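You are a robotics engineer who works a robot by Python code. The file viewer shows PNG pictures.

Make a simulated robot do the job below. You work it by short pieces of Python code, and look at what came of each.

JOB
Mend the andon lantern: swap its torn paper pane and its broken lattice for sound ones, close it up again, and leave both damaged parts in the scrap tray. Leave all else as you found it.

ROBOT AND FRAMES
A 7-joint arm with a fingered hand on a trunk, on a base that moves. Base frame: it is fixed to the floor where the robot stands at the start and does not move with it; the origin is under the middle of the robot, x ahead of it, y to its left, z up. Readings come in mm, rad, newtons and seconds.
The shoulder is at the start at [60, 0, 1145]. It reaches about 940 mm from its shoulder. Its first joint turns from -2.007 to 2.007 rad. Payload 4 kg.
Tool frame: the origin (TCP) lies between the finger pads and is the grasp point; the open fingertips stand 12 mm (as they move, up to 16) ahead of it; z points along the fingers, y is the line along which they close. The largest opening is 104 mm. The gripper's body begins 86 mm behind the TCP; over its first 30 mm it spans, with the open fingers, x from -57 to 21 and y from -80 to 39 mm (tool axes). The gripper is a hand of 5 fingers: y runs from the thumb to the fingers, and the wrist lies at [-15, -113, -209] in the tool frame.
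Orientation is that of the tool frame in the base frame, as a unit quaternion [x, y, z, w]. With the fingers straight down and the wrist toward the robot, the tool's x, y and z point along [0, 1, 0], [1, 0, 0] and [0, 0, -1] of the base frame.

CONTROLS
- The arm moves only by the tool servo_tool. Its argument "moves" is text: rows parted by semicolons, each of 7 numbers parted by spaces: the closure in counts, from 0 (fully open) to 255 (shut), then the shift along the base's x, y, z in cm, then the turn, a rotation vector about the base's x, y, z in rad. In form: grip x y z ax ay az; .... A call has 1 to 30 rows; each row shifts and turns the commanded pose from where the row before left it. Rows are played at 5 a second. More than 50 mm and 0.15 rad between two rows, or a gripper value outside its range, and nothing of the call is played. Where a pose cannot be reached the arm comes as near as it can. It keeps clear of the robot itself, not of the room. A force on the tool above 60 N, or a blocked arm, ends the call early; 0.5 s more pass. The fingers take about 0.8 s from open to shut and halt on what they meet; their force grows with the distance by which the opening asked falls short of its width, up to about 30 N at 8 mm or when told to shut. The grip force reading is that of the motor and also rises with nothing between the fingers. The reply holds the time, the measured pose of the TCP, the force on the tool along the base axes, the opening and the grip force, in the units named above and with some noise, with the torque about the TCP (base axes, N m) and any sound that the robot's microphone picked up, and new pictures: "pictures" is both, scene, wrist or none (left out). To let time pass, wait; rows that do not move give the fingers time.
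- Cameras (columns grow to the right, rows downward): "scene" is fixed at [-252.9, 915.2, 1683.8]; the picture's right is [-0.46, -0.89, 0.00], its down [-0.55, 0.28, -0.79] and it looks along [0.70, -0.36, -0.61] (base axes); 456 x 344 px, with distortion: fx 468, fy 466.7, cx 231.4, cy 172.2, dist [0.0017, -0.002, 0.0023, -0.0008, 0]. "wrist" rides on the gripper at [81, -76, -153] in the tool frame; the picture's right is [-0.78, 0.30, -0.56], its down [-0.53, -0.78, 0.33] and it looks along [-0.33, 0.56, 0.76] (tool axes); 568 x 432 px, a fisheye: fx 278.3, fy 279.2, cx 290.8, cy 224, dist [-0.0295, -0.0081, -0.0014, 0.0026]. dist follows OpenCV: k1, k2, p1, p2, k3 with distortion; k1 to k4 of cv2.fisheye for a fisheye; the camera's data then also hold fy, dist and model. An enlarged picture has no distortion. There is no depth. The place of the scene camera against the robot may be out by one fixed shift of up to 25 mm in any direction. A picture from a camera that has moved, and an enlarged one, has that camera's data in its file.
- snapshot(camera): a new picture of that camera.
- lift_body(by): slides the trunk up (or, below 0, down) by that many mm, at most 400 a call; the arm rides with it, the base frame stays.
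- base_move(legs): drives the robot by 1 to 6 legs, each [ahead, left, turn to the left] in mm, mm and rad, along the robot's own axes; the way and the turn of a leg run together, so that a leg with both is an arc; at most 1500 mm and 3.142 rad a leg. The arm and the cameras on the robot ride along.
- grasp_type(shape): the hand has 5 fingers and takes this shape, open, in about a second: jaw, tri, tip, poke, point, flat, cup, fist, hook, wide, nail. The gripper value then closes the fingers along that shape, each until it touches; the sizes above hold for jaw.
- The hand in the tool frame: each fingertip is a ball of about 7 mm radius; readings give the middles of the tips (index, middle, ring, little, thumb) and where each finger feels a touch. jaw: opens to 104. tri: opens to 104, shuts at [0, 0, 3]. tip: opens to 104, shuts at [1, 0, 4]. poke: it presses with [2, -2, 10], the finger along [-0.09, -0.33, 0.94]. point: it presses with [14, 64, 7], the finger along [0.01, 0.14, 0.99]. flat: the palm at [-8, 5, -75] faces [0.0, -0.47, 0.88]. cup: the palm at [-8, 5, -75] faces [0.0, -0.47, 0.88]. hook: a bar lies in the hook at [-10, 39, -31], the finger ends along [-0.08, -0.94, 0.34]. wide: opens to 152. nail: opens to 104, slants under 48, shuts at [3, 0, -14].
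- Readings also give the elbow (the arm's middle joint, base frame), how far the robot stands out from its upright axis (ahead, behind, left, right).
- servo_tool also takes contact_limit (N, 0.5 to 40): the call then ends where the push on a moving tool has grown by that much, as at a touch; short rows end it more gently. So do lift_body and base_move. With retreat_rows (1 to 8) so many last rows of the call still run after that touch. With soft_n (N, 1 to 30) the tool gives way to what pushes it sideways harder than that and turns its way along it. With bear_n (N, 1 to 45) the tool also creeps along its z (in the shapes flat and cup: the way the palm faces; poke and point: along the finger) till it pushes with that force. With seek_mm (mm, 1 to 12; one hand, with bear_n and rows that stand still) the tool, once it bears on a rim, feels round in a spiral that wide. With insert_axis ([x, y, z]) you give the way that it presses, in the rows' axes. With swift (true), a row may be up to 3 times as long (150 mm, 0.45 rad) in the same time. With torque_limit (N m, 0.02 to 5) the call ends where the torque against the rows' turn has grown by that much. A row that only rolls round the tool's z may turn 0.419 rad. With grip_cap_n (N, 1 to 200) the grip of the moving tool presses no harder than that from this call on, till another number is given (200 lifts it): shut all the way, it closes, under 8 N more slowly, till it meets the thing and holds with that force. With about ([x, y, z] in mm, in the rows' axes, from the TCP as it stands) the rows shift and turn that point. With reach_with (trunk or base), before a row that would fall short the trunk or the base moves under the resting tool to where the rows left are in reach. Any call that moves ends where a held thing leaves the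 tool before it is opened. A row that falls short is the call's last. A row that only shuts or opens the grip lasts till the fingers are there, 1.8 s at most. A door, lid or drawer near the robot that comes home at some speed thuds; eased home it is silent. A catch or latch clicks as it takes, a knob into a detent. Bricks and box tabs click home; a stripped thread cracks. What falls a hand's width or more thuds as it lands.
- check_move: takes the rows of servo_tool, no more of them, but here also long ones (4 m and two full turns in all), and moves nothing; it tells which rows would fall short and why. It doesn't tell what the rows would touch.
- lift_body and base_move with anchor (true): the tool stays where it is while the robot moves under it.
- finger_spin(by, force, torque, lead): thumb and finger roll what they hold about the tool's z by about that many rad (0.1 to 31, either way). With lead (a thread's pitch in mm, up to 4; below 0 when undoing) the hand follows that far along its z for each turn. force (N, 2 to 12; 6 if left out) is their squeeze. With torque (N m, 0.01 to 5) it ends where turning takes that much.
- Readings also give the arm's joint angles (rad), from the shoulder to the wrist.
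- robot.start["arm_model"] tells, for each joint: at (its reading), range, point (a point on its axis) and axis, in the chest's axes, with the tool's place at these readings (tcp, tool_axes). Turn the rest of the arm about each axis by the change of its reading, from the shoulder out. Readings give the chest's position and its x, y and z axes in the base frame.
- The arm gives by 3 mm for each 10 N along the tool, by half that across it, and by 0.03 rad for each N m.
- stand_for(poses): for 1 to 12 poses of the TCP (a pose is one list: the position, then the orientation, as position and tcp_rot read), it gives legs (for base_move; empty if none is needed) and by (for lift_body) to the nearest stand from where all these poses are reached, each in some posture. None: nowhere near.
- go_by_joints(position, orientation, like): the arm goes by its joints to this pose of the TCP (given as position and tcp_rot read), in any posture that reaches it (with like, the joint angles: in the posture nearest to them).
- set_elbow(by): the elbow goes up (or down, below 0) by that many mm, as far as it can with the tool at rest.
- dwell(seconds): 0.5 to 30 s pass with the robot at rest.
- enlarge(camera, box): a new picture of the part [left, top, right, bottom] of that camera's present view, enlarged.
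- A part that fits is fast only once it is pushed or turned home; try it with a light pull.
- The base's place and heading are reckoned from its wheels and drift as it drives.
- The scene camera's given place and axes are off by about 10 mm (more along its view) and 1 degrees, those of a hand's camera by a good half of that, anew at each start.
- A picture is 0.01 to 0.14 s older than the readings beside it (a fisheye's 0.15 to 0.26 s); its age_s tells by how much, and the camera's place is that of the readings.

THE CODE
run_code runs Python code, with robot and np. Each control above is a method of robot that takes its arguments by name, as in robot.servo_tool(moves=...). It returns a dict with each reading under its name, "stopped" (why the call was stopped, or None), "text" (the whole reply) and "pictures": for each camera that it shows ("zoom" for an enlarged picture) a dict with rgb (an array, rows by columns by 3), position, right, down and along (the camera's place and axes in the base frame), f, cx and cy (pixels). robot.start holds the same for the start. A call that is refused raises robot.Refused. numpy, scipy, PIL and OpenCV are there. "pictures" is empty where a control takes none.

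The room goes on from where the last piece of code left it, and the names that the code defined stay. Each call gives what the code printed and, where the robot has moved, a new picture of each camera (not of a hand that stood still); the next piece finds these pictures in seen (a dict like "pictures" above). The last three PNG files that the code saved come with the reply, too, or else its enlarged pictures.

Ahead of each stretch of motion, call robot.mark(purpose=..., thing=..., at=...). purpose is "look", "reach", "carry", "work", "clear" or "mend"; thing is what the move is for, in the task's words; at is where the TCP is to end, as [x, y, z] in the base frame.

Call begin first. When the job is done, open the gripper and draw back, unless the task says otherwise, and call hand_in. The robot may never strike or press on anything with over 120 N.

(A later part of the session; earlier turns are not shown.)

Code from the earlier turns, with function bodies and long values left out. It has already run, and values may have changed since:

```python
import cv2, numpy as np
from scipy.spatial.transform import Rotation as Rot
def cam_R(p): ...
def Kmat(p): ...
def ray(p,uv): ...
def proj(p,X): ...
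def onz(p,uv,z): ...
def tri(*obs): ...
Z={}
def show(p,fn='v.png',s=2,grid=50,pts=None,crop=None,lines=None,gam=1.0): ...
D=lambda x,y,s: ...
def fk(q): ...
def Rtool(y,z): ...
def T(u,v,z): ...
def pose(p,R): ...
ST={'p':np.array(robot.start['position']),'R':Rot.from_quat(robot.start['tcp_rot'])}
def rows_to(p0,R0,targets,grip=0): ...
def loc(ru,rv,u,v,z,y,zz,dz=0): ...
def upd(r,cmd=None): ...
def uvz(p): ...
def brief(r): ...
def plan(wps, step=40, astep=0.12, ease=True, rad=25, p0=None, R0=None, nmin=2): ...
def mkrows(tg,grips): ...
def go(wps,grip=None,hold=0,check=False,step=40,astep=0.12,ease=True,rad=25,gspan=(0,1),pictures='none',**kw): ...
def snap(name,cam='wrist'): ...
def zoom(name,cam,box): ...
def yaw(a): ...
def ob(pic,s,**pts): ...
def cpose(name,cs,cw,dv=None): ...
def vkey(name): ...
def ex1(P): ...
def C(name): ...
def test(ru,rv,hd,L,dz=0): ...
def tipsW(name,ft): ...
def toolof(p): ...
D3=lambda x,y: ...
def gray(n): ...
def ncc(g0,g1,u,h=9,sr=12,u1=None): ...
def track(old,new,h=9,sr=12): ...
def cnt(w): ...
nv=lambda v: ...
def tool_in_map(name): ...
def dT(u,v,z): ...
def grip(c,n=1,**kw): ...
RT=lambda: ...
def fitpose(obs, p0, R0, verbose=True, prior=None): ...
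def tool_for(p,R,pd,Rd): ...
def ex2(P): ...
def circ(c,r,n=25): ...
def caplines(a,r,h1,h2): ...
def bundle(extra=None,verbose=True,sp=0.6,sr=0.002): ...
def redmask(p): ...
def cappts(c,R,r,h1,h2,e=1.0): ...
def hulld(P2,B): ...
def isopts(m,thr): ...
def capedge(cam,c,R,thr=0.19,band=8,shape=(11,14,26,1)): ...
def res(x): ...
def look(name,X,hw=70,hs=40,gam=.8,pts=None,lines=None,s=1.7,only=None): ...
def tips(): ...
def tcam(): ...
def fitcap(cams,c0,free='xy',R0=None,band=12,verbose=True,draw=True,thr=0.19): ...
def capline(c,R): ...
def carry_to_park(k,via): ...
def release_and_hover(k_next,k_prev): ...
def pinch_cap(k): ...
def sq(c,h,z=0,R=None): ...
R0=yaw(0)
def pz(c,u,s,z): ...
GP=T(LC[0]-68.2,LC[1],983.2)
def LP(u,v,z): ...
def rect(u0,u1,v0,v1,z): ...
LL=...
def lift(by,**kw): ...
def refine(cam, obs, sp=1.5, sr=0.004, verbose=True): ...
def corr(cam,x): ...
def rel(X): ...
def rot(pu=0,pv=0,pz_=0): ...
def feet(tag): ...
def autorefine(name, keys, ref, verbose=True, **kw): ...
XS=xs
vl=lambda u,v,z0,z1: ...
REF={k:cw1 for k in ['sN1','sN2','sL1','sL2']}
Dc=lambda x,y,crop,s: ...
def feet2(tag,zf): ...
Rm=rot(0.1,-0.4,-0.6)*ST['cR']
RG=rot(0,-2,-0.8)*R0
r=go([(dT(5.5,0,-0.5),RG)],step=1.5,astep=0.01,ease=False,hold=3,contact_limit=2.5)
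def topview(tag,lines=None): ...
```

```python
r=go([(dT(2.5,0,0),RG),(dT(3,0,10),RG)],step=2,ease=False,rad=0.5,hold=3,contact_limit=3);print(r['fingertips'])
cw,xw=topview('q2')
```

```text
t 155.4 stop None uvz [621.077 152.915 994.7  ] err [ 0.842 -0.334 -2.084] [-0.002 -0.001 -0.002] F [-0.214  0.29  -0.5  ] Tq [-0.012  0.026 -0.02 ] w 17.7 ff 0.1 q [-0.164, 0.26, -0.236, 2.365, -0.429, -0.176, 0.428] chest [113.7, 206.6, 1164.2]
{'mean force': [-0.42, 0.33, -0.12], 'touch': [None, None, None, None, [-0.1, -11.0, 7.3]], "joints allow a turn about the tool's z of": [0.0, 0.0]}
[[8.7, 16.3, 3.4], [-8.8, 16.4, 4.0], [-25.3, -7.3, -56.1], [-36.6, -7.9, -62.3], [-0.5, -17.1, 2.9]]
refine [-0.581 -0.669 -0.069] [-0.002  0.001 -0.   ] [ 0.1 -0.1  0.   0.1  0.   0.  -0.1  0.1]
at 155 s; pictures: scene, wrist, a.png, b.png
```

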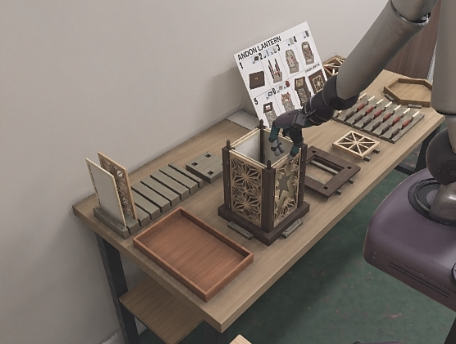

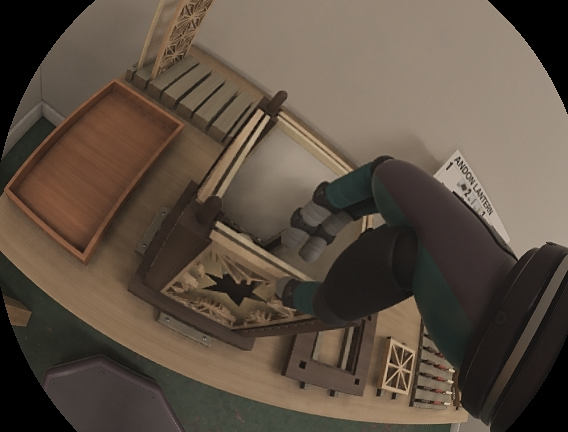

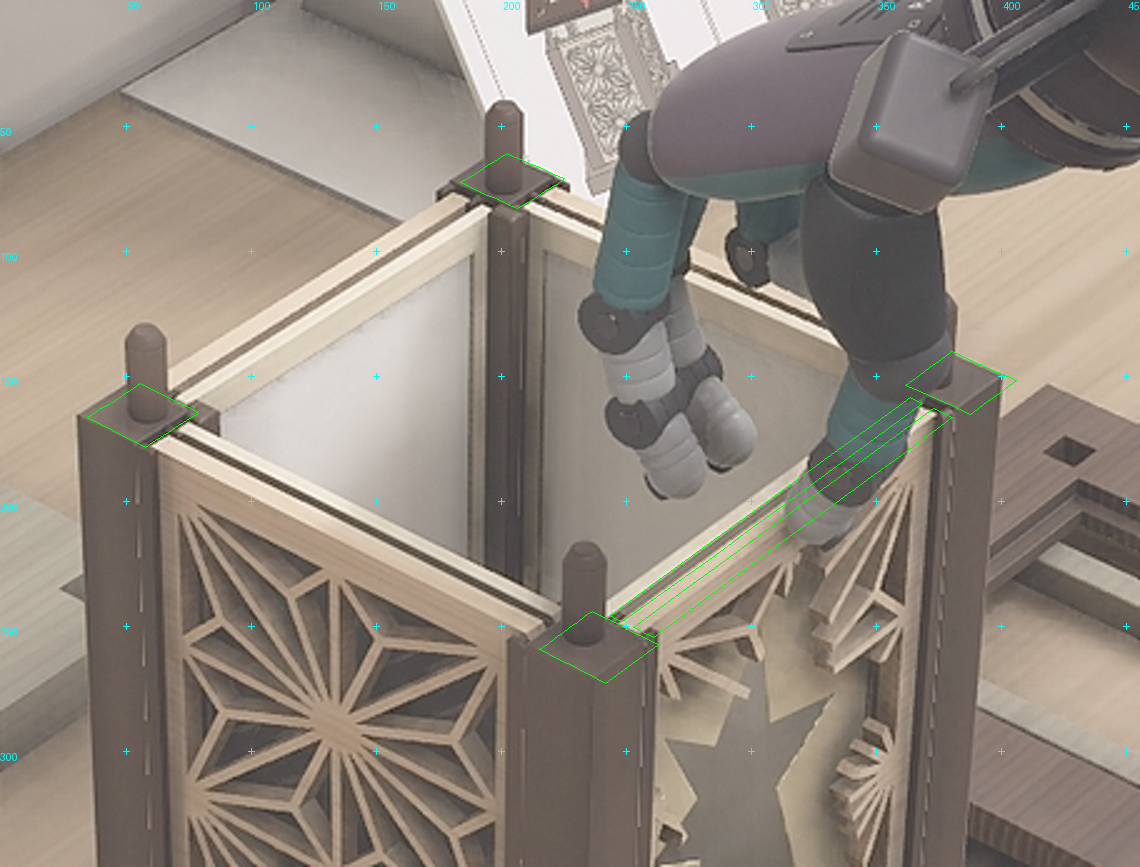

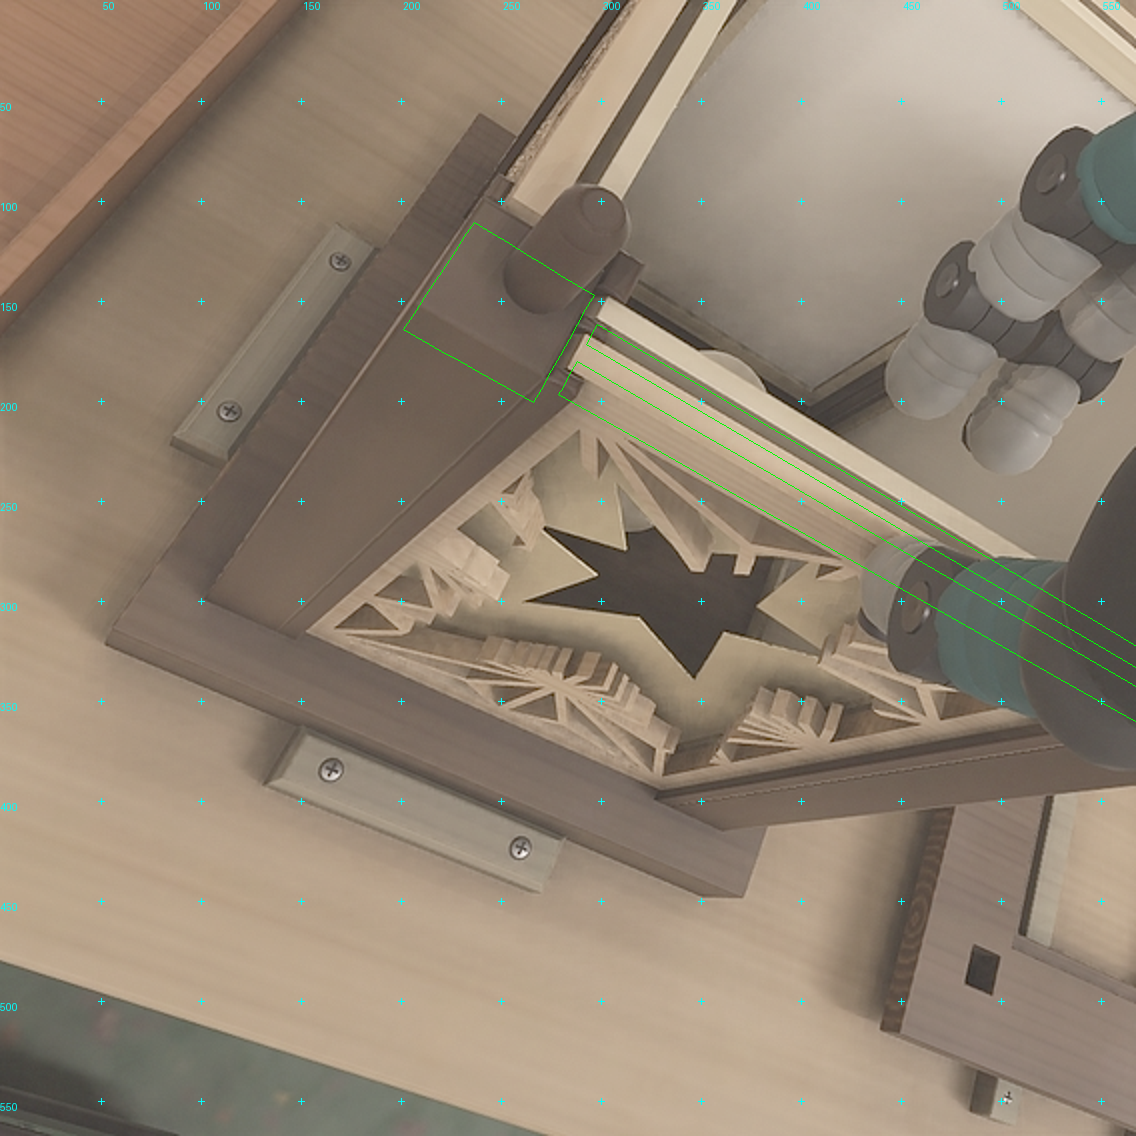

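```python
r=go([(dT(-1.5,0,-3),RG),(dT(0,0,-13),RG)],step=3.5,ease=False,rad=1,contact_limit=3)
r=go([(dT(9,0,0),RG)],step=1,ease=False,hold=3,contact_limit=1.5);print(r['fingertips'])
cw,xw=topview('q3')
```

```text
t 156.9 stop None uvz [620.416 154.323 982.3  ] err [ 0.181  1.074 -1.484] [-0.002 -0.001 -0.002] F [-0.35  -0.086  0.2  ] Tq [-0.018  0.038 -0.01 ] w 20.1 ff 0.0 q [-0.19, 0.309, -0.264, 2.368, -0.394, -0.227, 0.403] chest [113.8, 206.6, 1164.2]
{'touch': [None, None, None, None, [1.0, -10.4, 3.2]], "joints allow a turn about the tool's z of": [3.84, -5.934]}
t 159.3 stop stopped in row 9: the force on the tool changed by as much as was asked; the commanded pose now lies on the row's line, as far along as the tool got uvz [626.545 152.748 981.3  ] err [0. 0. 0.] [0. 0. 0.] F [-2.375 -0.099 -0.4  ] Tq [ 0.009 -0.003  0.01 ] w 18.9 ff 0.0 q [-0.18, 0.321, -0.253, 2.351, -0.401, -0.223, 0.41] chest [113.6, 206.5, 1164.2]
{'touch': [None, None, None, None, [0.5, -12.4, 3.2]], "joints allow a turn about the tool's z of": [3.84, -5.934], 'stopped in row 9': "the force on the tool changed by as much as was asked; the commanded pose now lies on the row's line, as far along as the tool got"}
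[[8.7, 16.3, 3.4], [-8.8, 16.4, 4.0], [-25.3, -7.3, -56.1], [-36.6, -7.9, -62.3], [0.6, -17.0, 2.8]]
refine [ 0.204  0.243 -0.207] [ 0.001 -0.     0.002] [ 0.  -0.1  0.   0.  -0.1 -0.1  0.1  0.2]
at 159 s; pictures: scene, wrist, a.png, b.png
```

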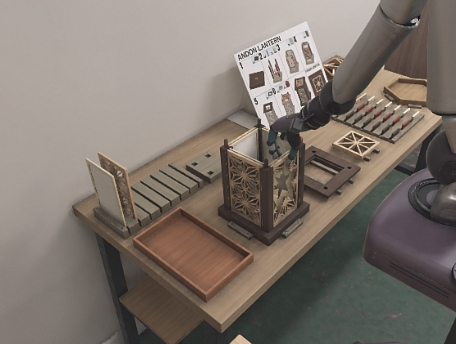

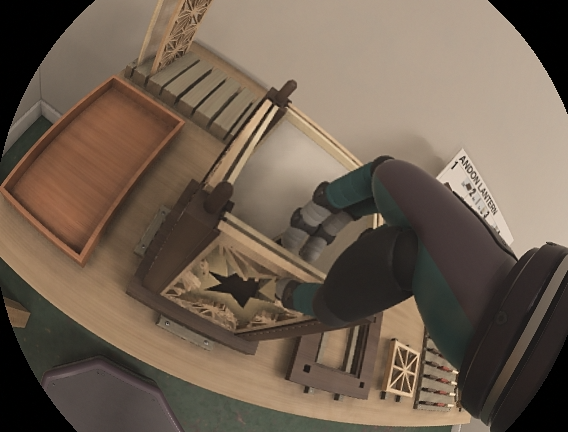

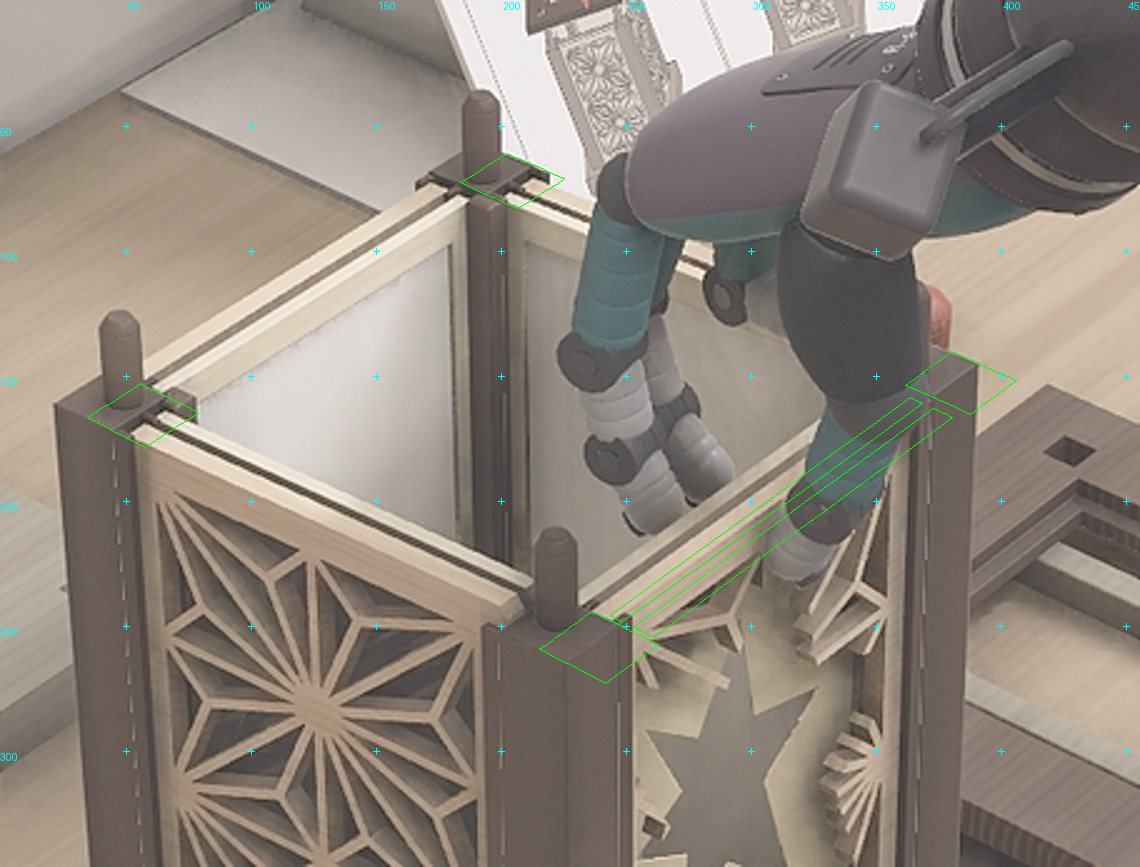

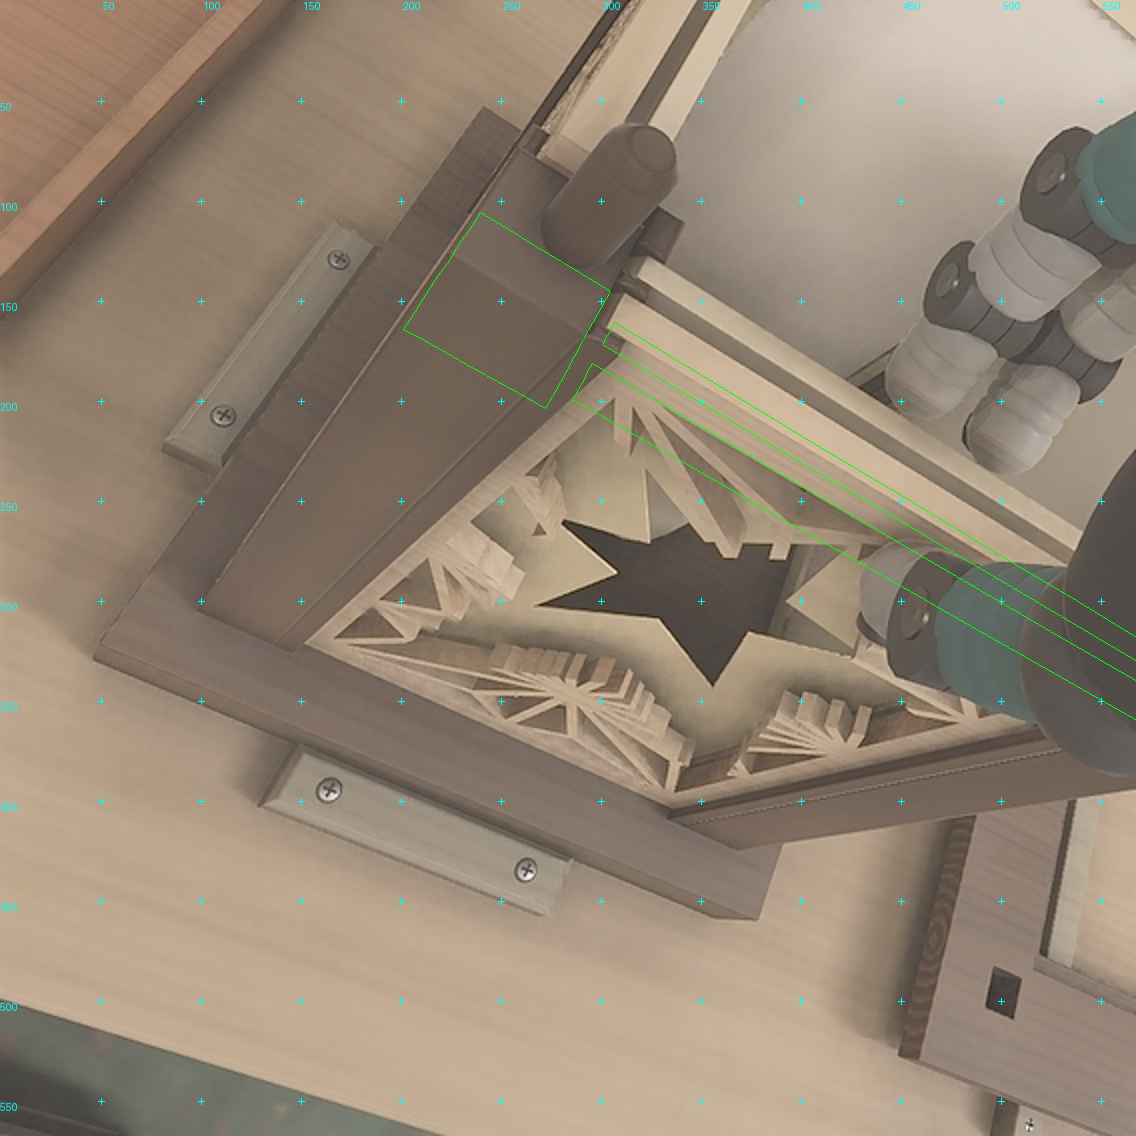

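```python
r=go([(dT(0.5,0,11),ST['cR'])],step=2,ease=False,hold=2,contact_limit=3.5);print(r['fingertips'])
cw,xw=topview('q4')
zoom('q4b','scene',[240,190,316,248]);show(corr(C('q4b'),XS),'c.png',s=2,gam=.55,lines=[rect(-77.5,-58.8,77.7,58.8,786.3),rect(-77.5,-58.8,-77.5,-58.8,786.3),sq(LP(0,0,786.3),91.5)])
```

```text
t 161.5 stop None uvz [625.866 154.694 993.6  ] err [-1.179  1.946  1.3  ] [0. 0. 0.] F [ 0.598 -0.11   0.   ] Tq [ 0.007  0.019 -0.02 ] w 16.7 ff 0.0 q [-0.157, 0.276, -0.227, 2.347, -0.426, -0.175, 0.428] chest [113.7, 206.6, 1164.2]
{'mean force': [-0.55, -0.03, 0.19], 'touch': [None, None, None, None, [-1.0, -10.7, 6.2]], "joints allow a turn about the tool's z of": [3.84, 0.0]}
[[8.7, 16.3, 3.4], [-8.8, 16.4, 4.0], [-25.3, -7.3, -56.1], [-36.6, -7.9, -62.3], [0.6, -17.0, 2.8]]
refine [ 0.405 -0.956  0.109] [-0.002 -0.002  0.   ] [ 0.1 -0.1  0.   0.   0.  -0.  -0.   0.1]
at 162 s; pictures: scene, wrist, a.png, b.png, c.png
```

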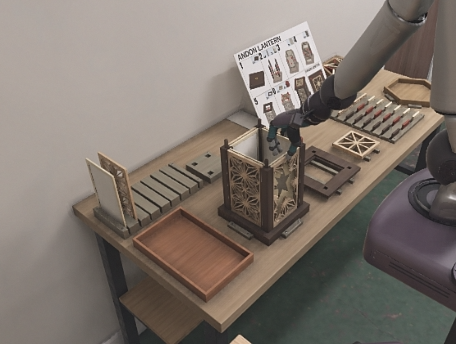

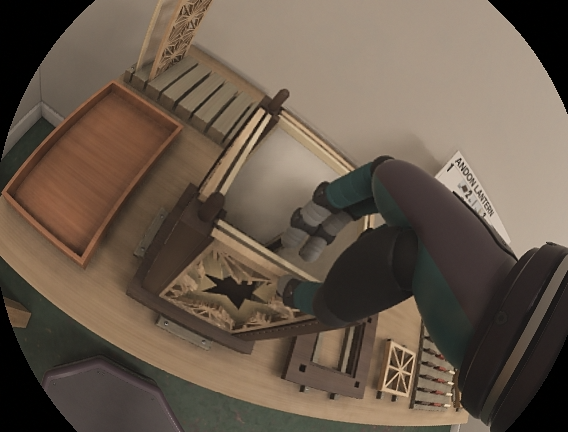

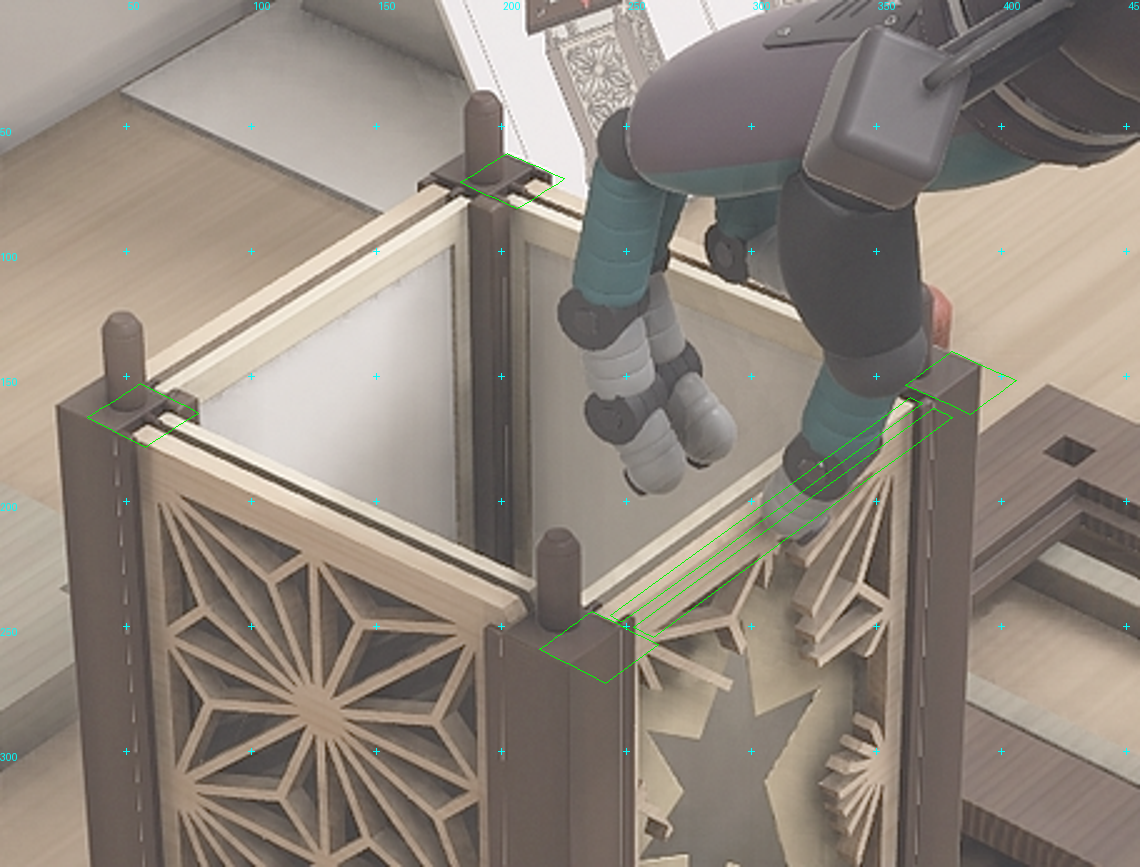

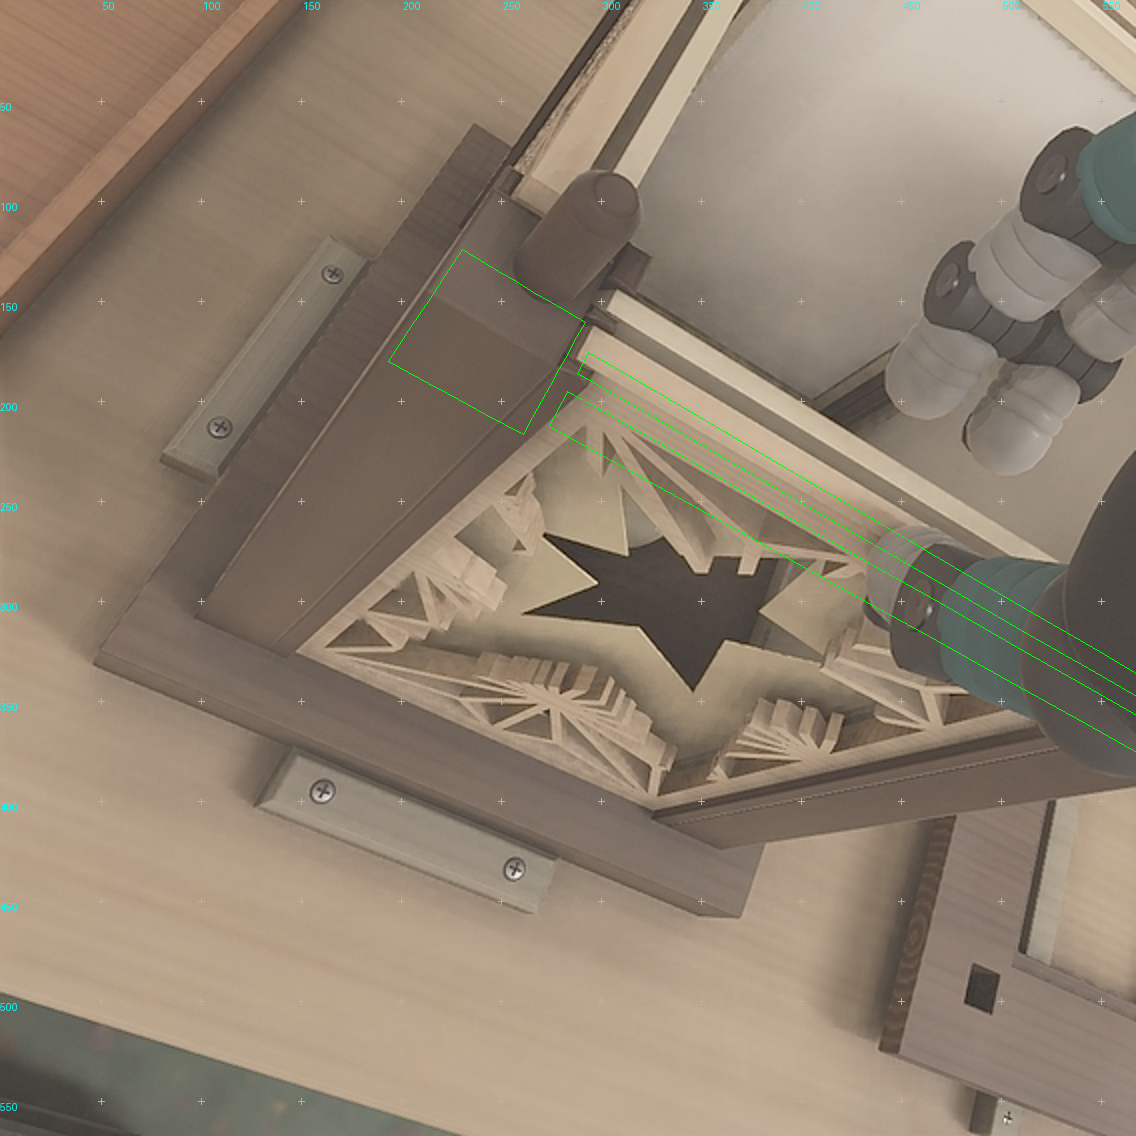

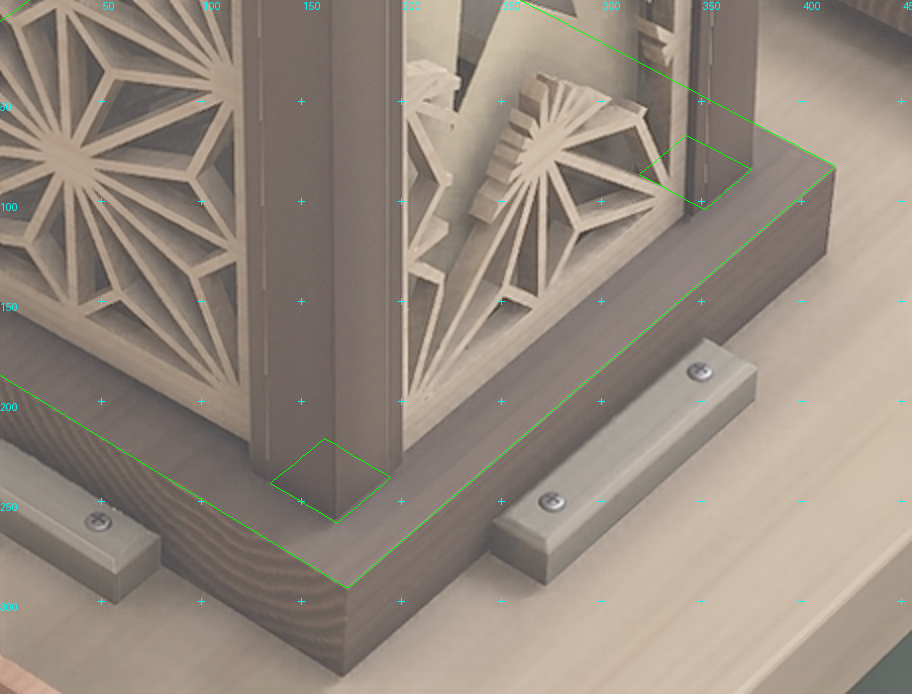

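```python
Rq=ST['cR']
r=go([(dT(-2,0,-3),Rq),(dT(-1.5,0,-12.5),Rq),(dT(1.8,0,-12.5),Rq)],step=2.5,ease=False,rad=0.5,hold=2,contact_limit=6)
r=go([(dT(0.7,0,11),Rq)],step=2,ease=False,hold=2,contact_limit=6);print(r['fingertips'])
cw,xw=topview('q5')
zoom('q5b','scene',[240,190,316,248]);show(corr(C('q5b'),XS),'c.png',s=2,gam=.55,lines=[rect(-77.5,-58.8,77.7,58.8,786.3),rect(-77.5,-58.8,-77.5,-58.8,786.3),sq(LP(0,0,786.3),91.5)])
```

```text
t 164.0 stop None uvz [626.974 152.168 979.8  ] err [-1.872 -0.58   0.   ] [0. 0. 0.] F [-3.809 -0.538  1.8  ] Tq [-0.011  0.057  0.   ] w 16.7 ff 0.1 q [-0.176, 0.328, -0.25, 2.346, -0.398, -0.225, 0.408] chest [113.4, 206.5, 1164.2]
{'mean force': [-2.06, -0.51, 0.34], 'touch': [None, None, None, None, [0.5, -11.8, 4.2]], "joints allow a turn about the tool's z of": [3.84, -5.934]}
t 165.7 stop None uvz [627.544 153.45  990.5  ] err [-2.002  0.703 -0.3  ] [ 0.     0.    -0.003] F [-4.52   0.144 -0.3  ] Tq [-0.038  0.014 -0.02 ] w 16.6 ff 0.0 q [-0.147, 0.291, -0.222, 2.34, -0.429, -0.183, 0.428] chest [113.3, 206.4, 1164.2]
{'mean force': [-3.32, -1.07, 0.22], 'touch': [None, None, None, None, [-0.3, -10.6, 6.6]], "joints allow a turn about the tool's z of": [3.84, -0.175]}
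[[8.7, 16.3, 3.4], [-8.8, 16.4, 4.0], [-25.3, -7.3, -56.1], [-36.6, -7.9, -62.3], [-0.3, -16.8, 2.7]]
refine [ 0.371  0.355 -0.469] [ 0.001 -0.     0.002] [-0.  -0.   0.  -0.1  0.   0.  -0.1  0.1]
at 166 s; pictures: scene, wrist, a.png, b.png, c.png
```

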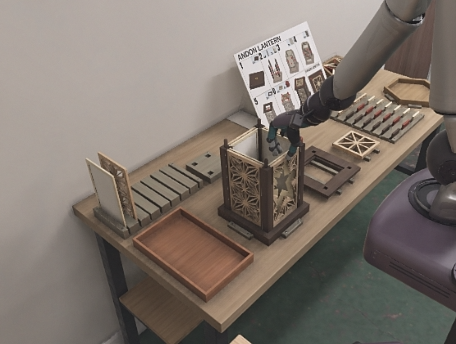

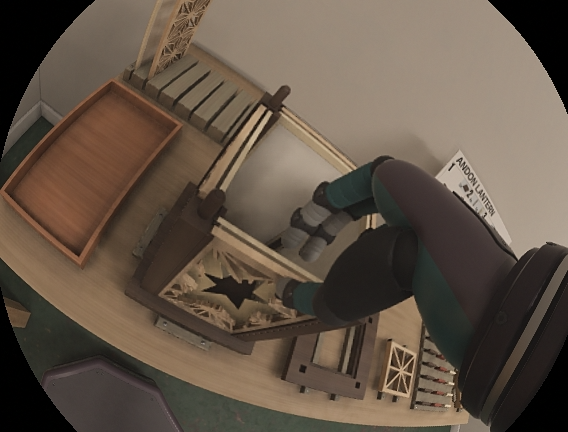

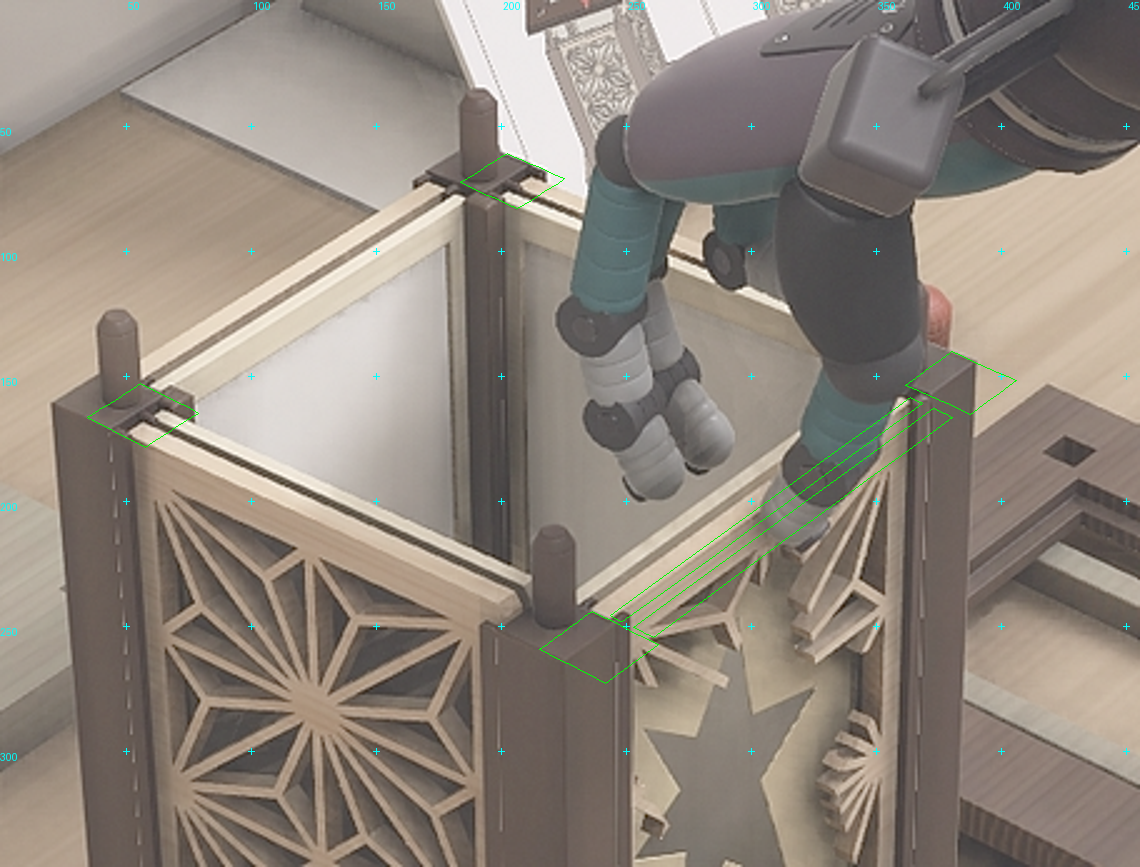

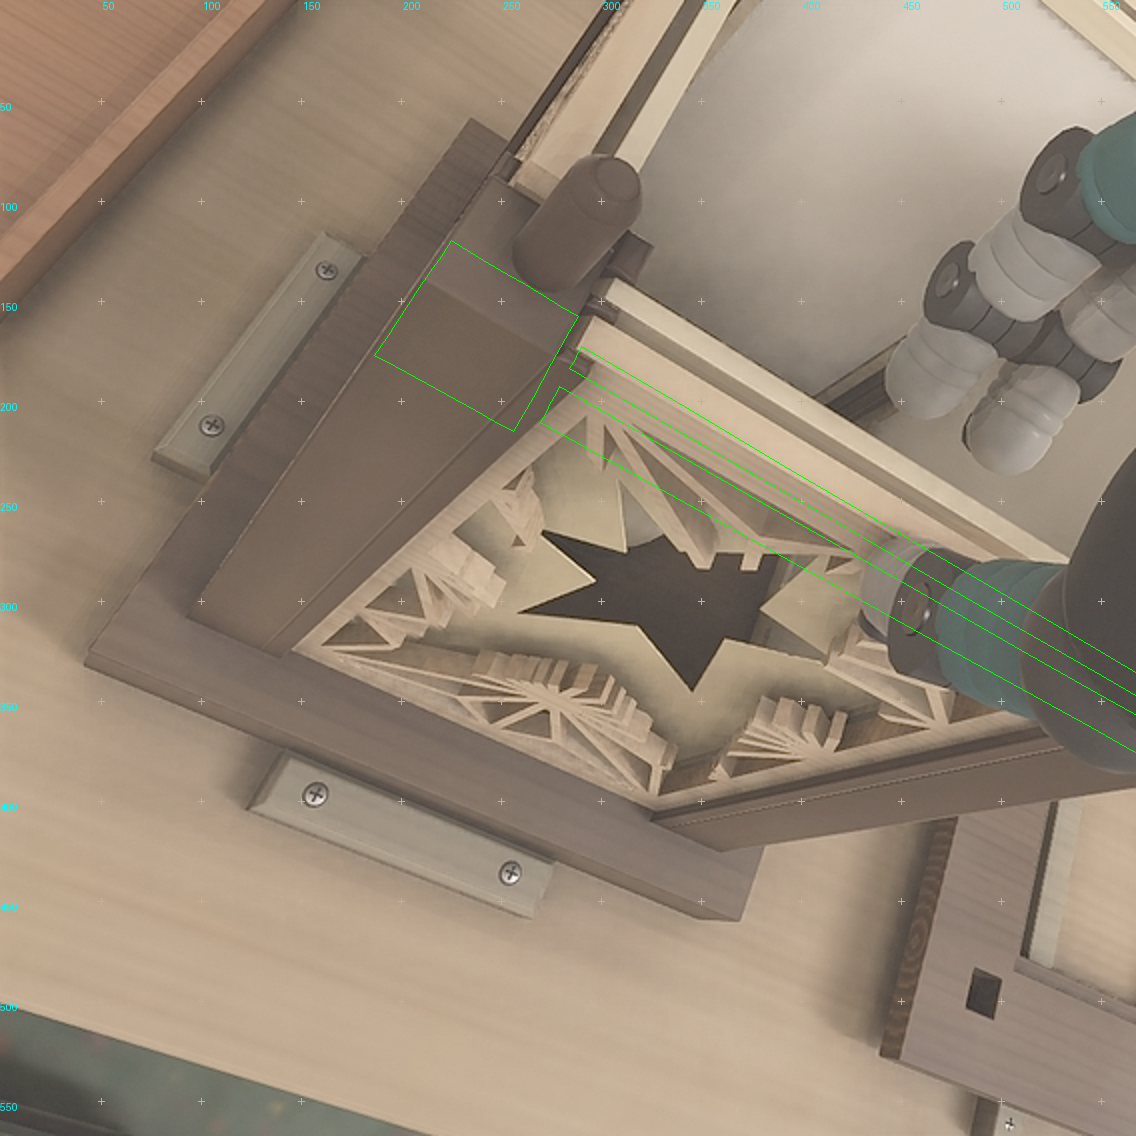

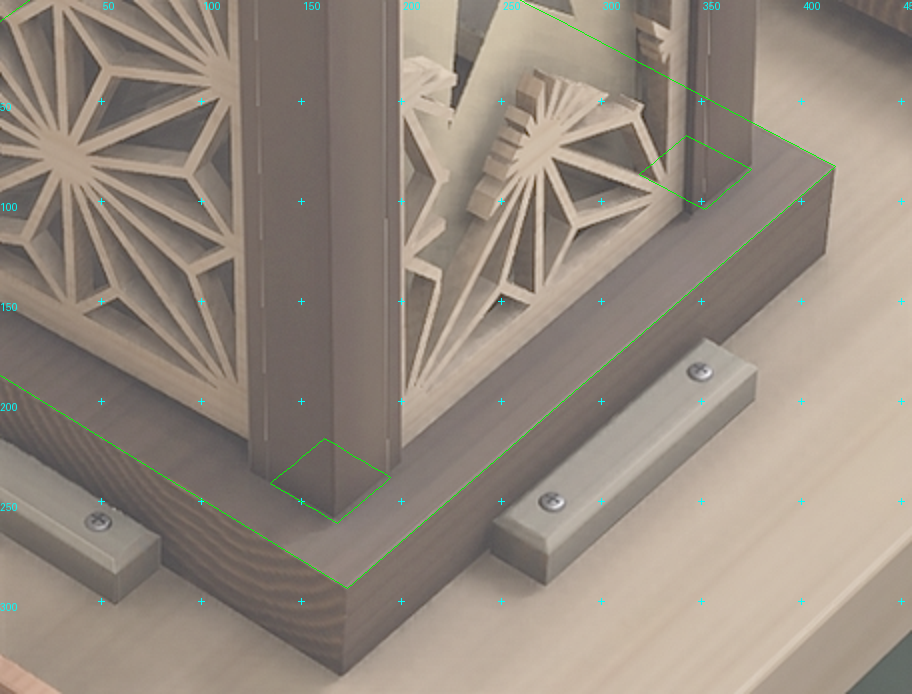

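```python
r=go([(dT(-3.5,0,-2),Rq),(dT(-5,-4,-25),Rq)],step=5,ease=False,rad=0.5,contact_limit=6)
r=go([(dT(4,0,0),Rq)],step=1,ease=False,hold=4,contact_limit=6);print(r['fingertips'])
cw,xw=topview('q6')
```

```text
t 167.7 stop None uvz [624.076 148.855 966.2  ] err [-0.469  0.107  0.4  ] [ 0.004 -0.001 -0.001] F [-0.88   0.212  0.5  ] Tq [-0.006  0.013 -0.04 ] w 17.6 ff 0.0 q [-0.175, 0.375, -0.265, 2.361, -0.382, -0.288, 0.387] chest [113.8, 206.6, 1164.2]
{'touch': [None, None, None, None, [0.5, -9.1, 4.1]], "joints allow a turn about the tool's z of": [3.84, -5.934]}
t 169.9 stop None uvz [626.535 149.774 964.8  ] err [-2.011  1.027 -1.   ] [ 0.001  0.002 -0.003] F [-2.539  0.917  0.6  ] Tq [ 0.003  0.009 -0.01 ] w 18.0 ff 0.1 q [-0.166, 0.384, -0.258, 2.349, -0.389, -0.284, 0.393] chest [113.4, 206.5, 1164.2]
{'mean force': [-2.78, -0.69, 0.47], 'touch': [None, None, None, None, [0.2, -12.4, 3.9]], "joints allow a turn about the tool's z of": [3.84, -5.934]}
[[8.7, 16.3, 3.4], [-8.8, 16.4, 4.0], [-25.3, -7.3, -56.1], [-36.6, -7.9, -62.3], [0.0, -17.9, 3.0]]
refine [ 0.101 -0.367  1.168] [-0.    -0.001  0.001] [ 0.1  0.1  0.   0.1 -0.1 -0.1  0.  -0. ]
at 170 s; pictures: scene, wrist, a.png, b.png
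```

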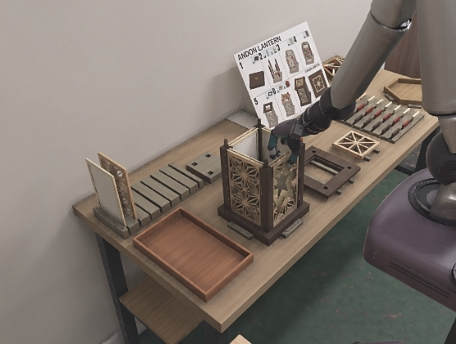

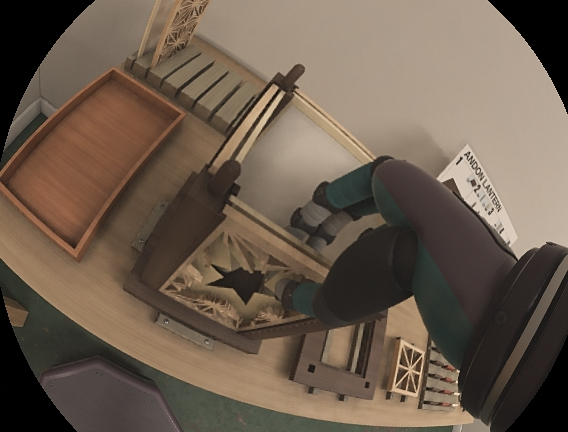

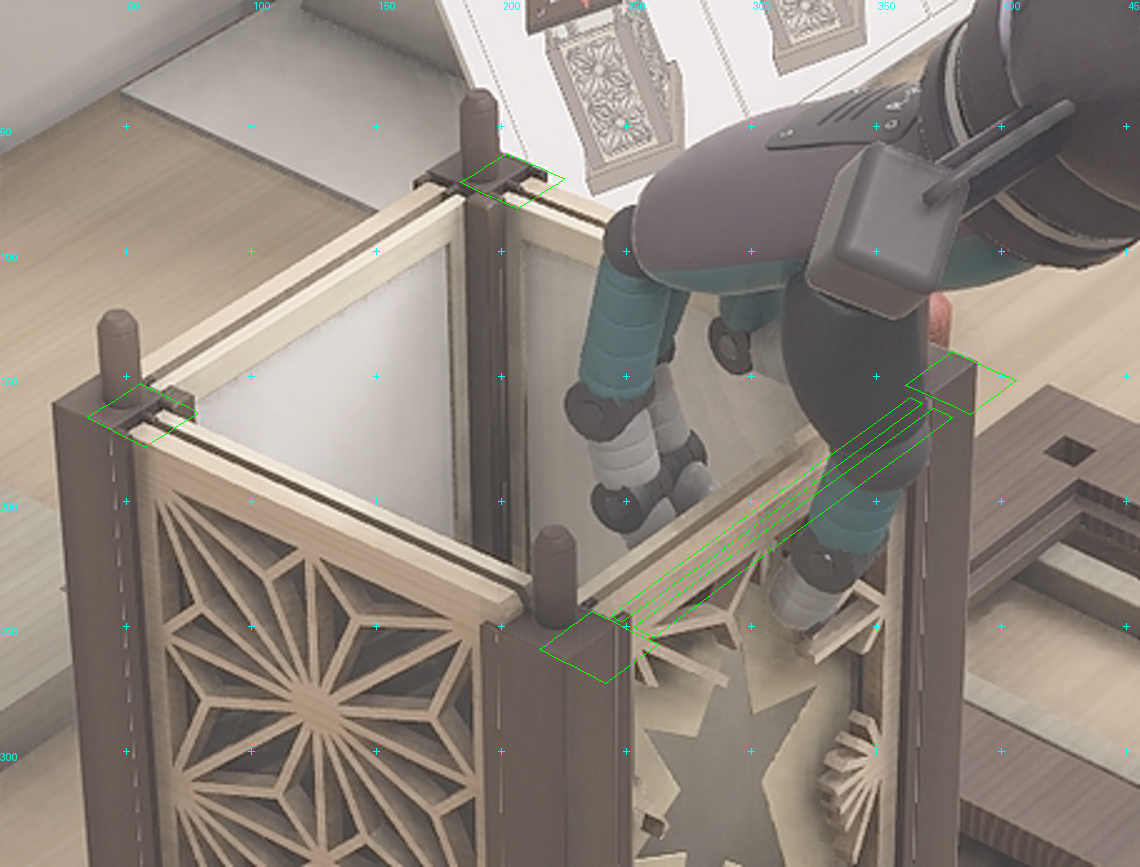

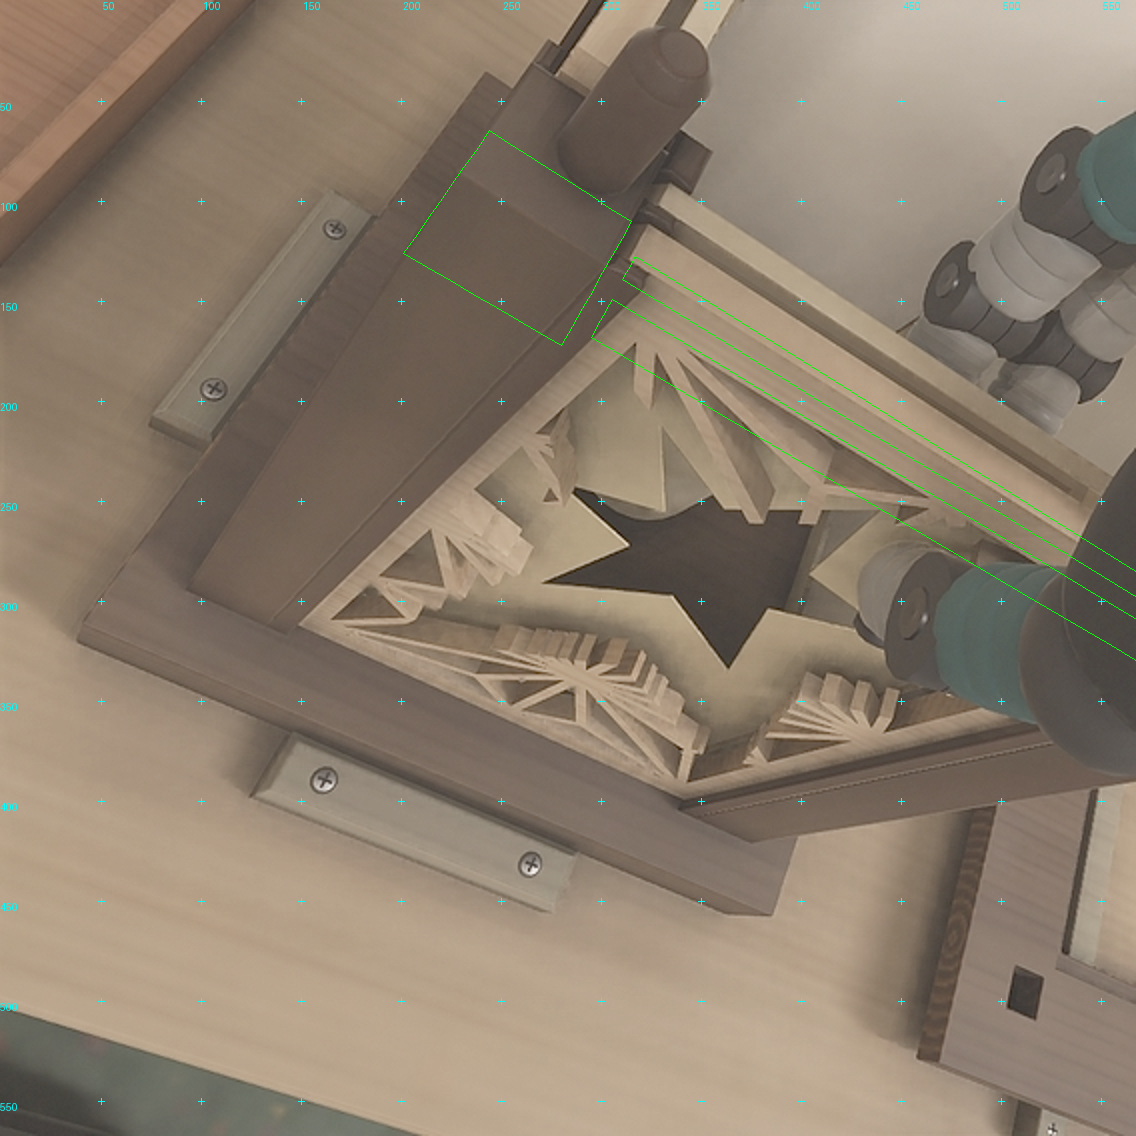

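```python
zoom('lref','scene',[268,205,312,238]);show(Z['lref'],'c.png',s=1.5,gam=.7)
gref=gray('lref')
def latshift():
    zoom('lnow','scene',[268,205,312,238]);g=gray('lnow');u=np.array([210.,70.])
    t=gref[30:120,150:280];m=cv2.matchTemplate(g,t,cv2.TM_CCOEFF_NORMED);_,v,_,l=cv2.minMaxLoc(m)
    return np.array(l)-[150,30],round(v,2)
for i in range(3):
    r=go([(dT(0.7 if i==0 else 0.2,0,3),Rq)],step=1.5,ease=False,hold=3,contact_limit=7);print('shift px',latshift())
```

```text
t 171.4 stop None uvz [626.95  147.392 968.   ] err [-2.295 -1.356 -0.8  ] [-0.     0.003 -0.003] F [-2.819 -0.151 -0.9  ] Tq [-0.012  0.026  0.   ] w 16.3 ff 0.0 q [-0.159, 0.372, -0.253, 2.349, -0.396, -0.272, 0.398] chest [113.4, 206.5, 1164.2]
{'mean force': [-3.82, -0.9, -0.35], 'touch': [None, None, None, None, [-0.2, -11.9, 3.3]], "joints allow a turn about the tool's z of": [3.84, -5.934]}
shift px (array([ 0, -1]), 1.0)
t 172.8 stop None uvz [626.65  148.032 970.3  ] err [-2.796 -0.716 -1.5  ] [ 0.002 -0.001  0.   ] F [-3.624  0.565 -0.6  ] Tq [-0.006  0.013  0.02 ] w 18.3 ff 0.1 q [-0.155, 0.363, -0.248, 2.347, -0.401, -0.264, 0.4] chest [113.4, 206.5, 1164.2]
{'mean force': [-3.92, -1.16, -0.77], 'touch': [None, None, None, None, [0.0, -11.1, 3.2]], "joints allow a turn about the tool's z of": [3.84, -5.934]}
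shift px (array([ 0, -2]), 0.99)
t 174.4 stop None uvz [626.853 148.596 974.3  ] err [-2.792 -0.152 -0.5  ] [-0.002  0.001 -0.   ] F [-4.321 -0.778 -0.8  ] Tq [ 0.007  0.019 -0.02 ] w 16.9 ff 0.1 q [-0.154, 0.351, -0.244, 2.346, -0.407, -0.248, 0.405] chest [113.4, 206.4, 1164.2]
{'mean force': [-4.18, -1.79, -0.55], 'touch': [None, None, None, None, [-0.4, -10.8, 4.1]], "joints allow a turn about the tool's z of": [3.84, -5.934]}
shift px (array([-1, -1]), 0.99)
at 174 s; pictures: scene, wrist, c.png
```

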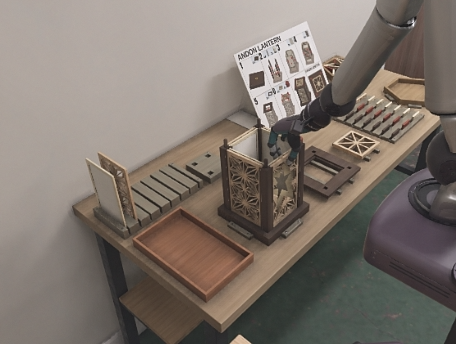

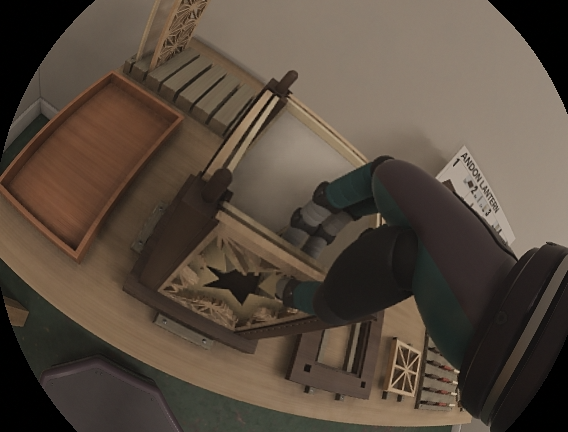

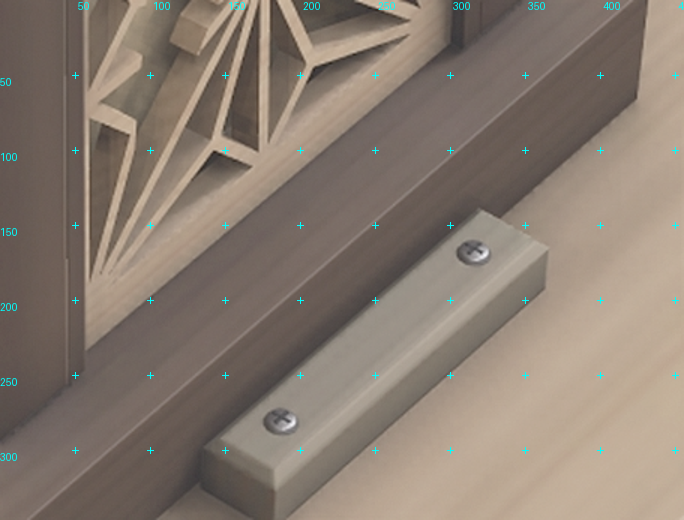

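```python
RG=rot(0,-4,0)*R0
off=ST['cp']-ST['p']
r=go([(T(618,150.5,975),Rq),(T(613.0,153,979),RG),(T(612.6,153.3,986.5),RG)],step=3,ease=False,rad=1.5,hold=3,contact_limit=6);print(r['fingertips'])
cw,xw=topview('q7')
def truetool(name,x):
    t,Rn=toolof(Z[name]);o=np.array(Z[name]['position']);Rd=Rot.from_rotvec(x[3:]);return o+x[:3]+Rd.apply(t-o),Rd*Rot.from_matrix(Rn)
t,Rn=truetool('q7d',xw);print('tool',rel(t),'tips',rel(t+Rn.apply(r['fingertips']))[[0,1,4]])
show(cw,'b.png',s=2,gam=.6,lines=LL,pts=t+Rn.apply(r['fingertips']))
```

```text
t 177.0 stop None uvz [612.756 152.837 987.5  ] err [ 0.156 -0.463  1.   ] [0.    0.002 0.   ] F [ 0.037 -1.076 -0.1  ] Tq [ 0.018 -0.038 -0.02 ] w 18.1 ff 0.0 q [-0.18, 0.279, -0.267, 2.412, -0.387, -0.278, 0.368] chest [113.8, 206.6, 1164.2]
{'mean force': [-0.02, -0.17, 0.08], "joints allow a turn about the tool's z of": [0.0, -5.934]}
[[8.7, 16.3, 3.4], [-8.8, 16.4, 4.0], [-25.3, -7.3, -56.1], [-36.6, -7.9, -62.3], [-0.4, -17.2, 3.1]]
refine [ 0.984 -0.253 -0.242] [ 0.    -0.002  0.   ] [ 0.  -0.1 -0.  -0.  -0.   0.   0.   0.1]
tool [-67.077  -2.154 986.541] tips [[-50.568   6.516 984.262]
 [-50.453 -10.985 983.702]
 [-84.022  -2.536 982.257]]
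at 177 s; pictures: scene, wrist, a.png, b.png
```

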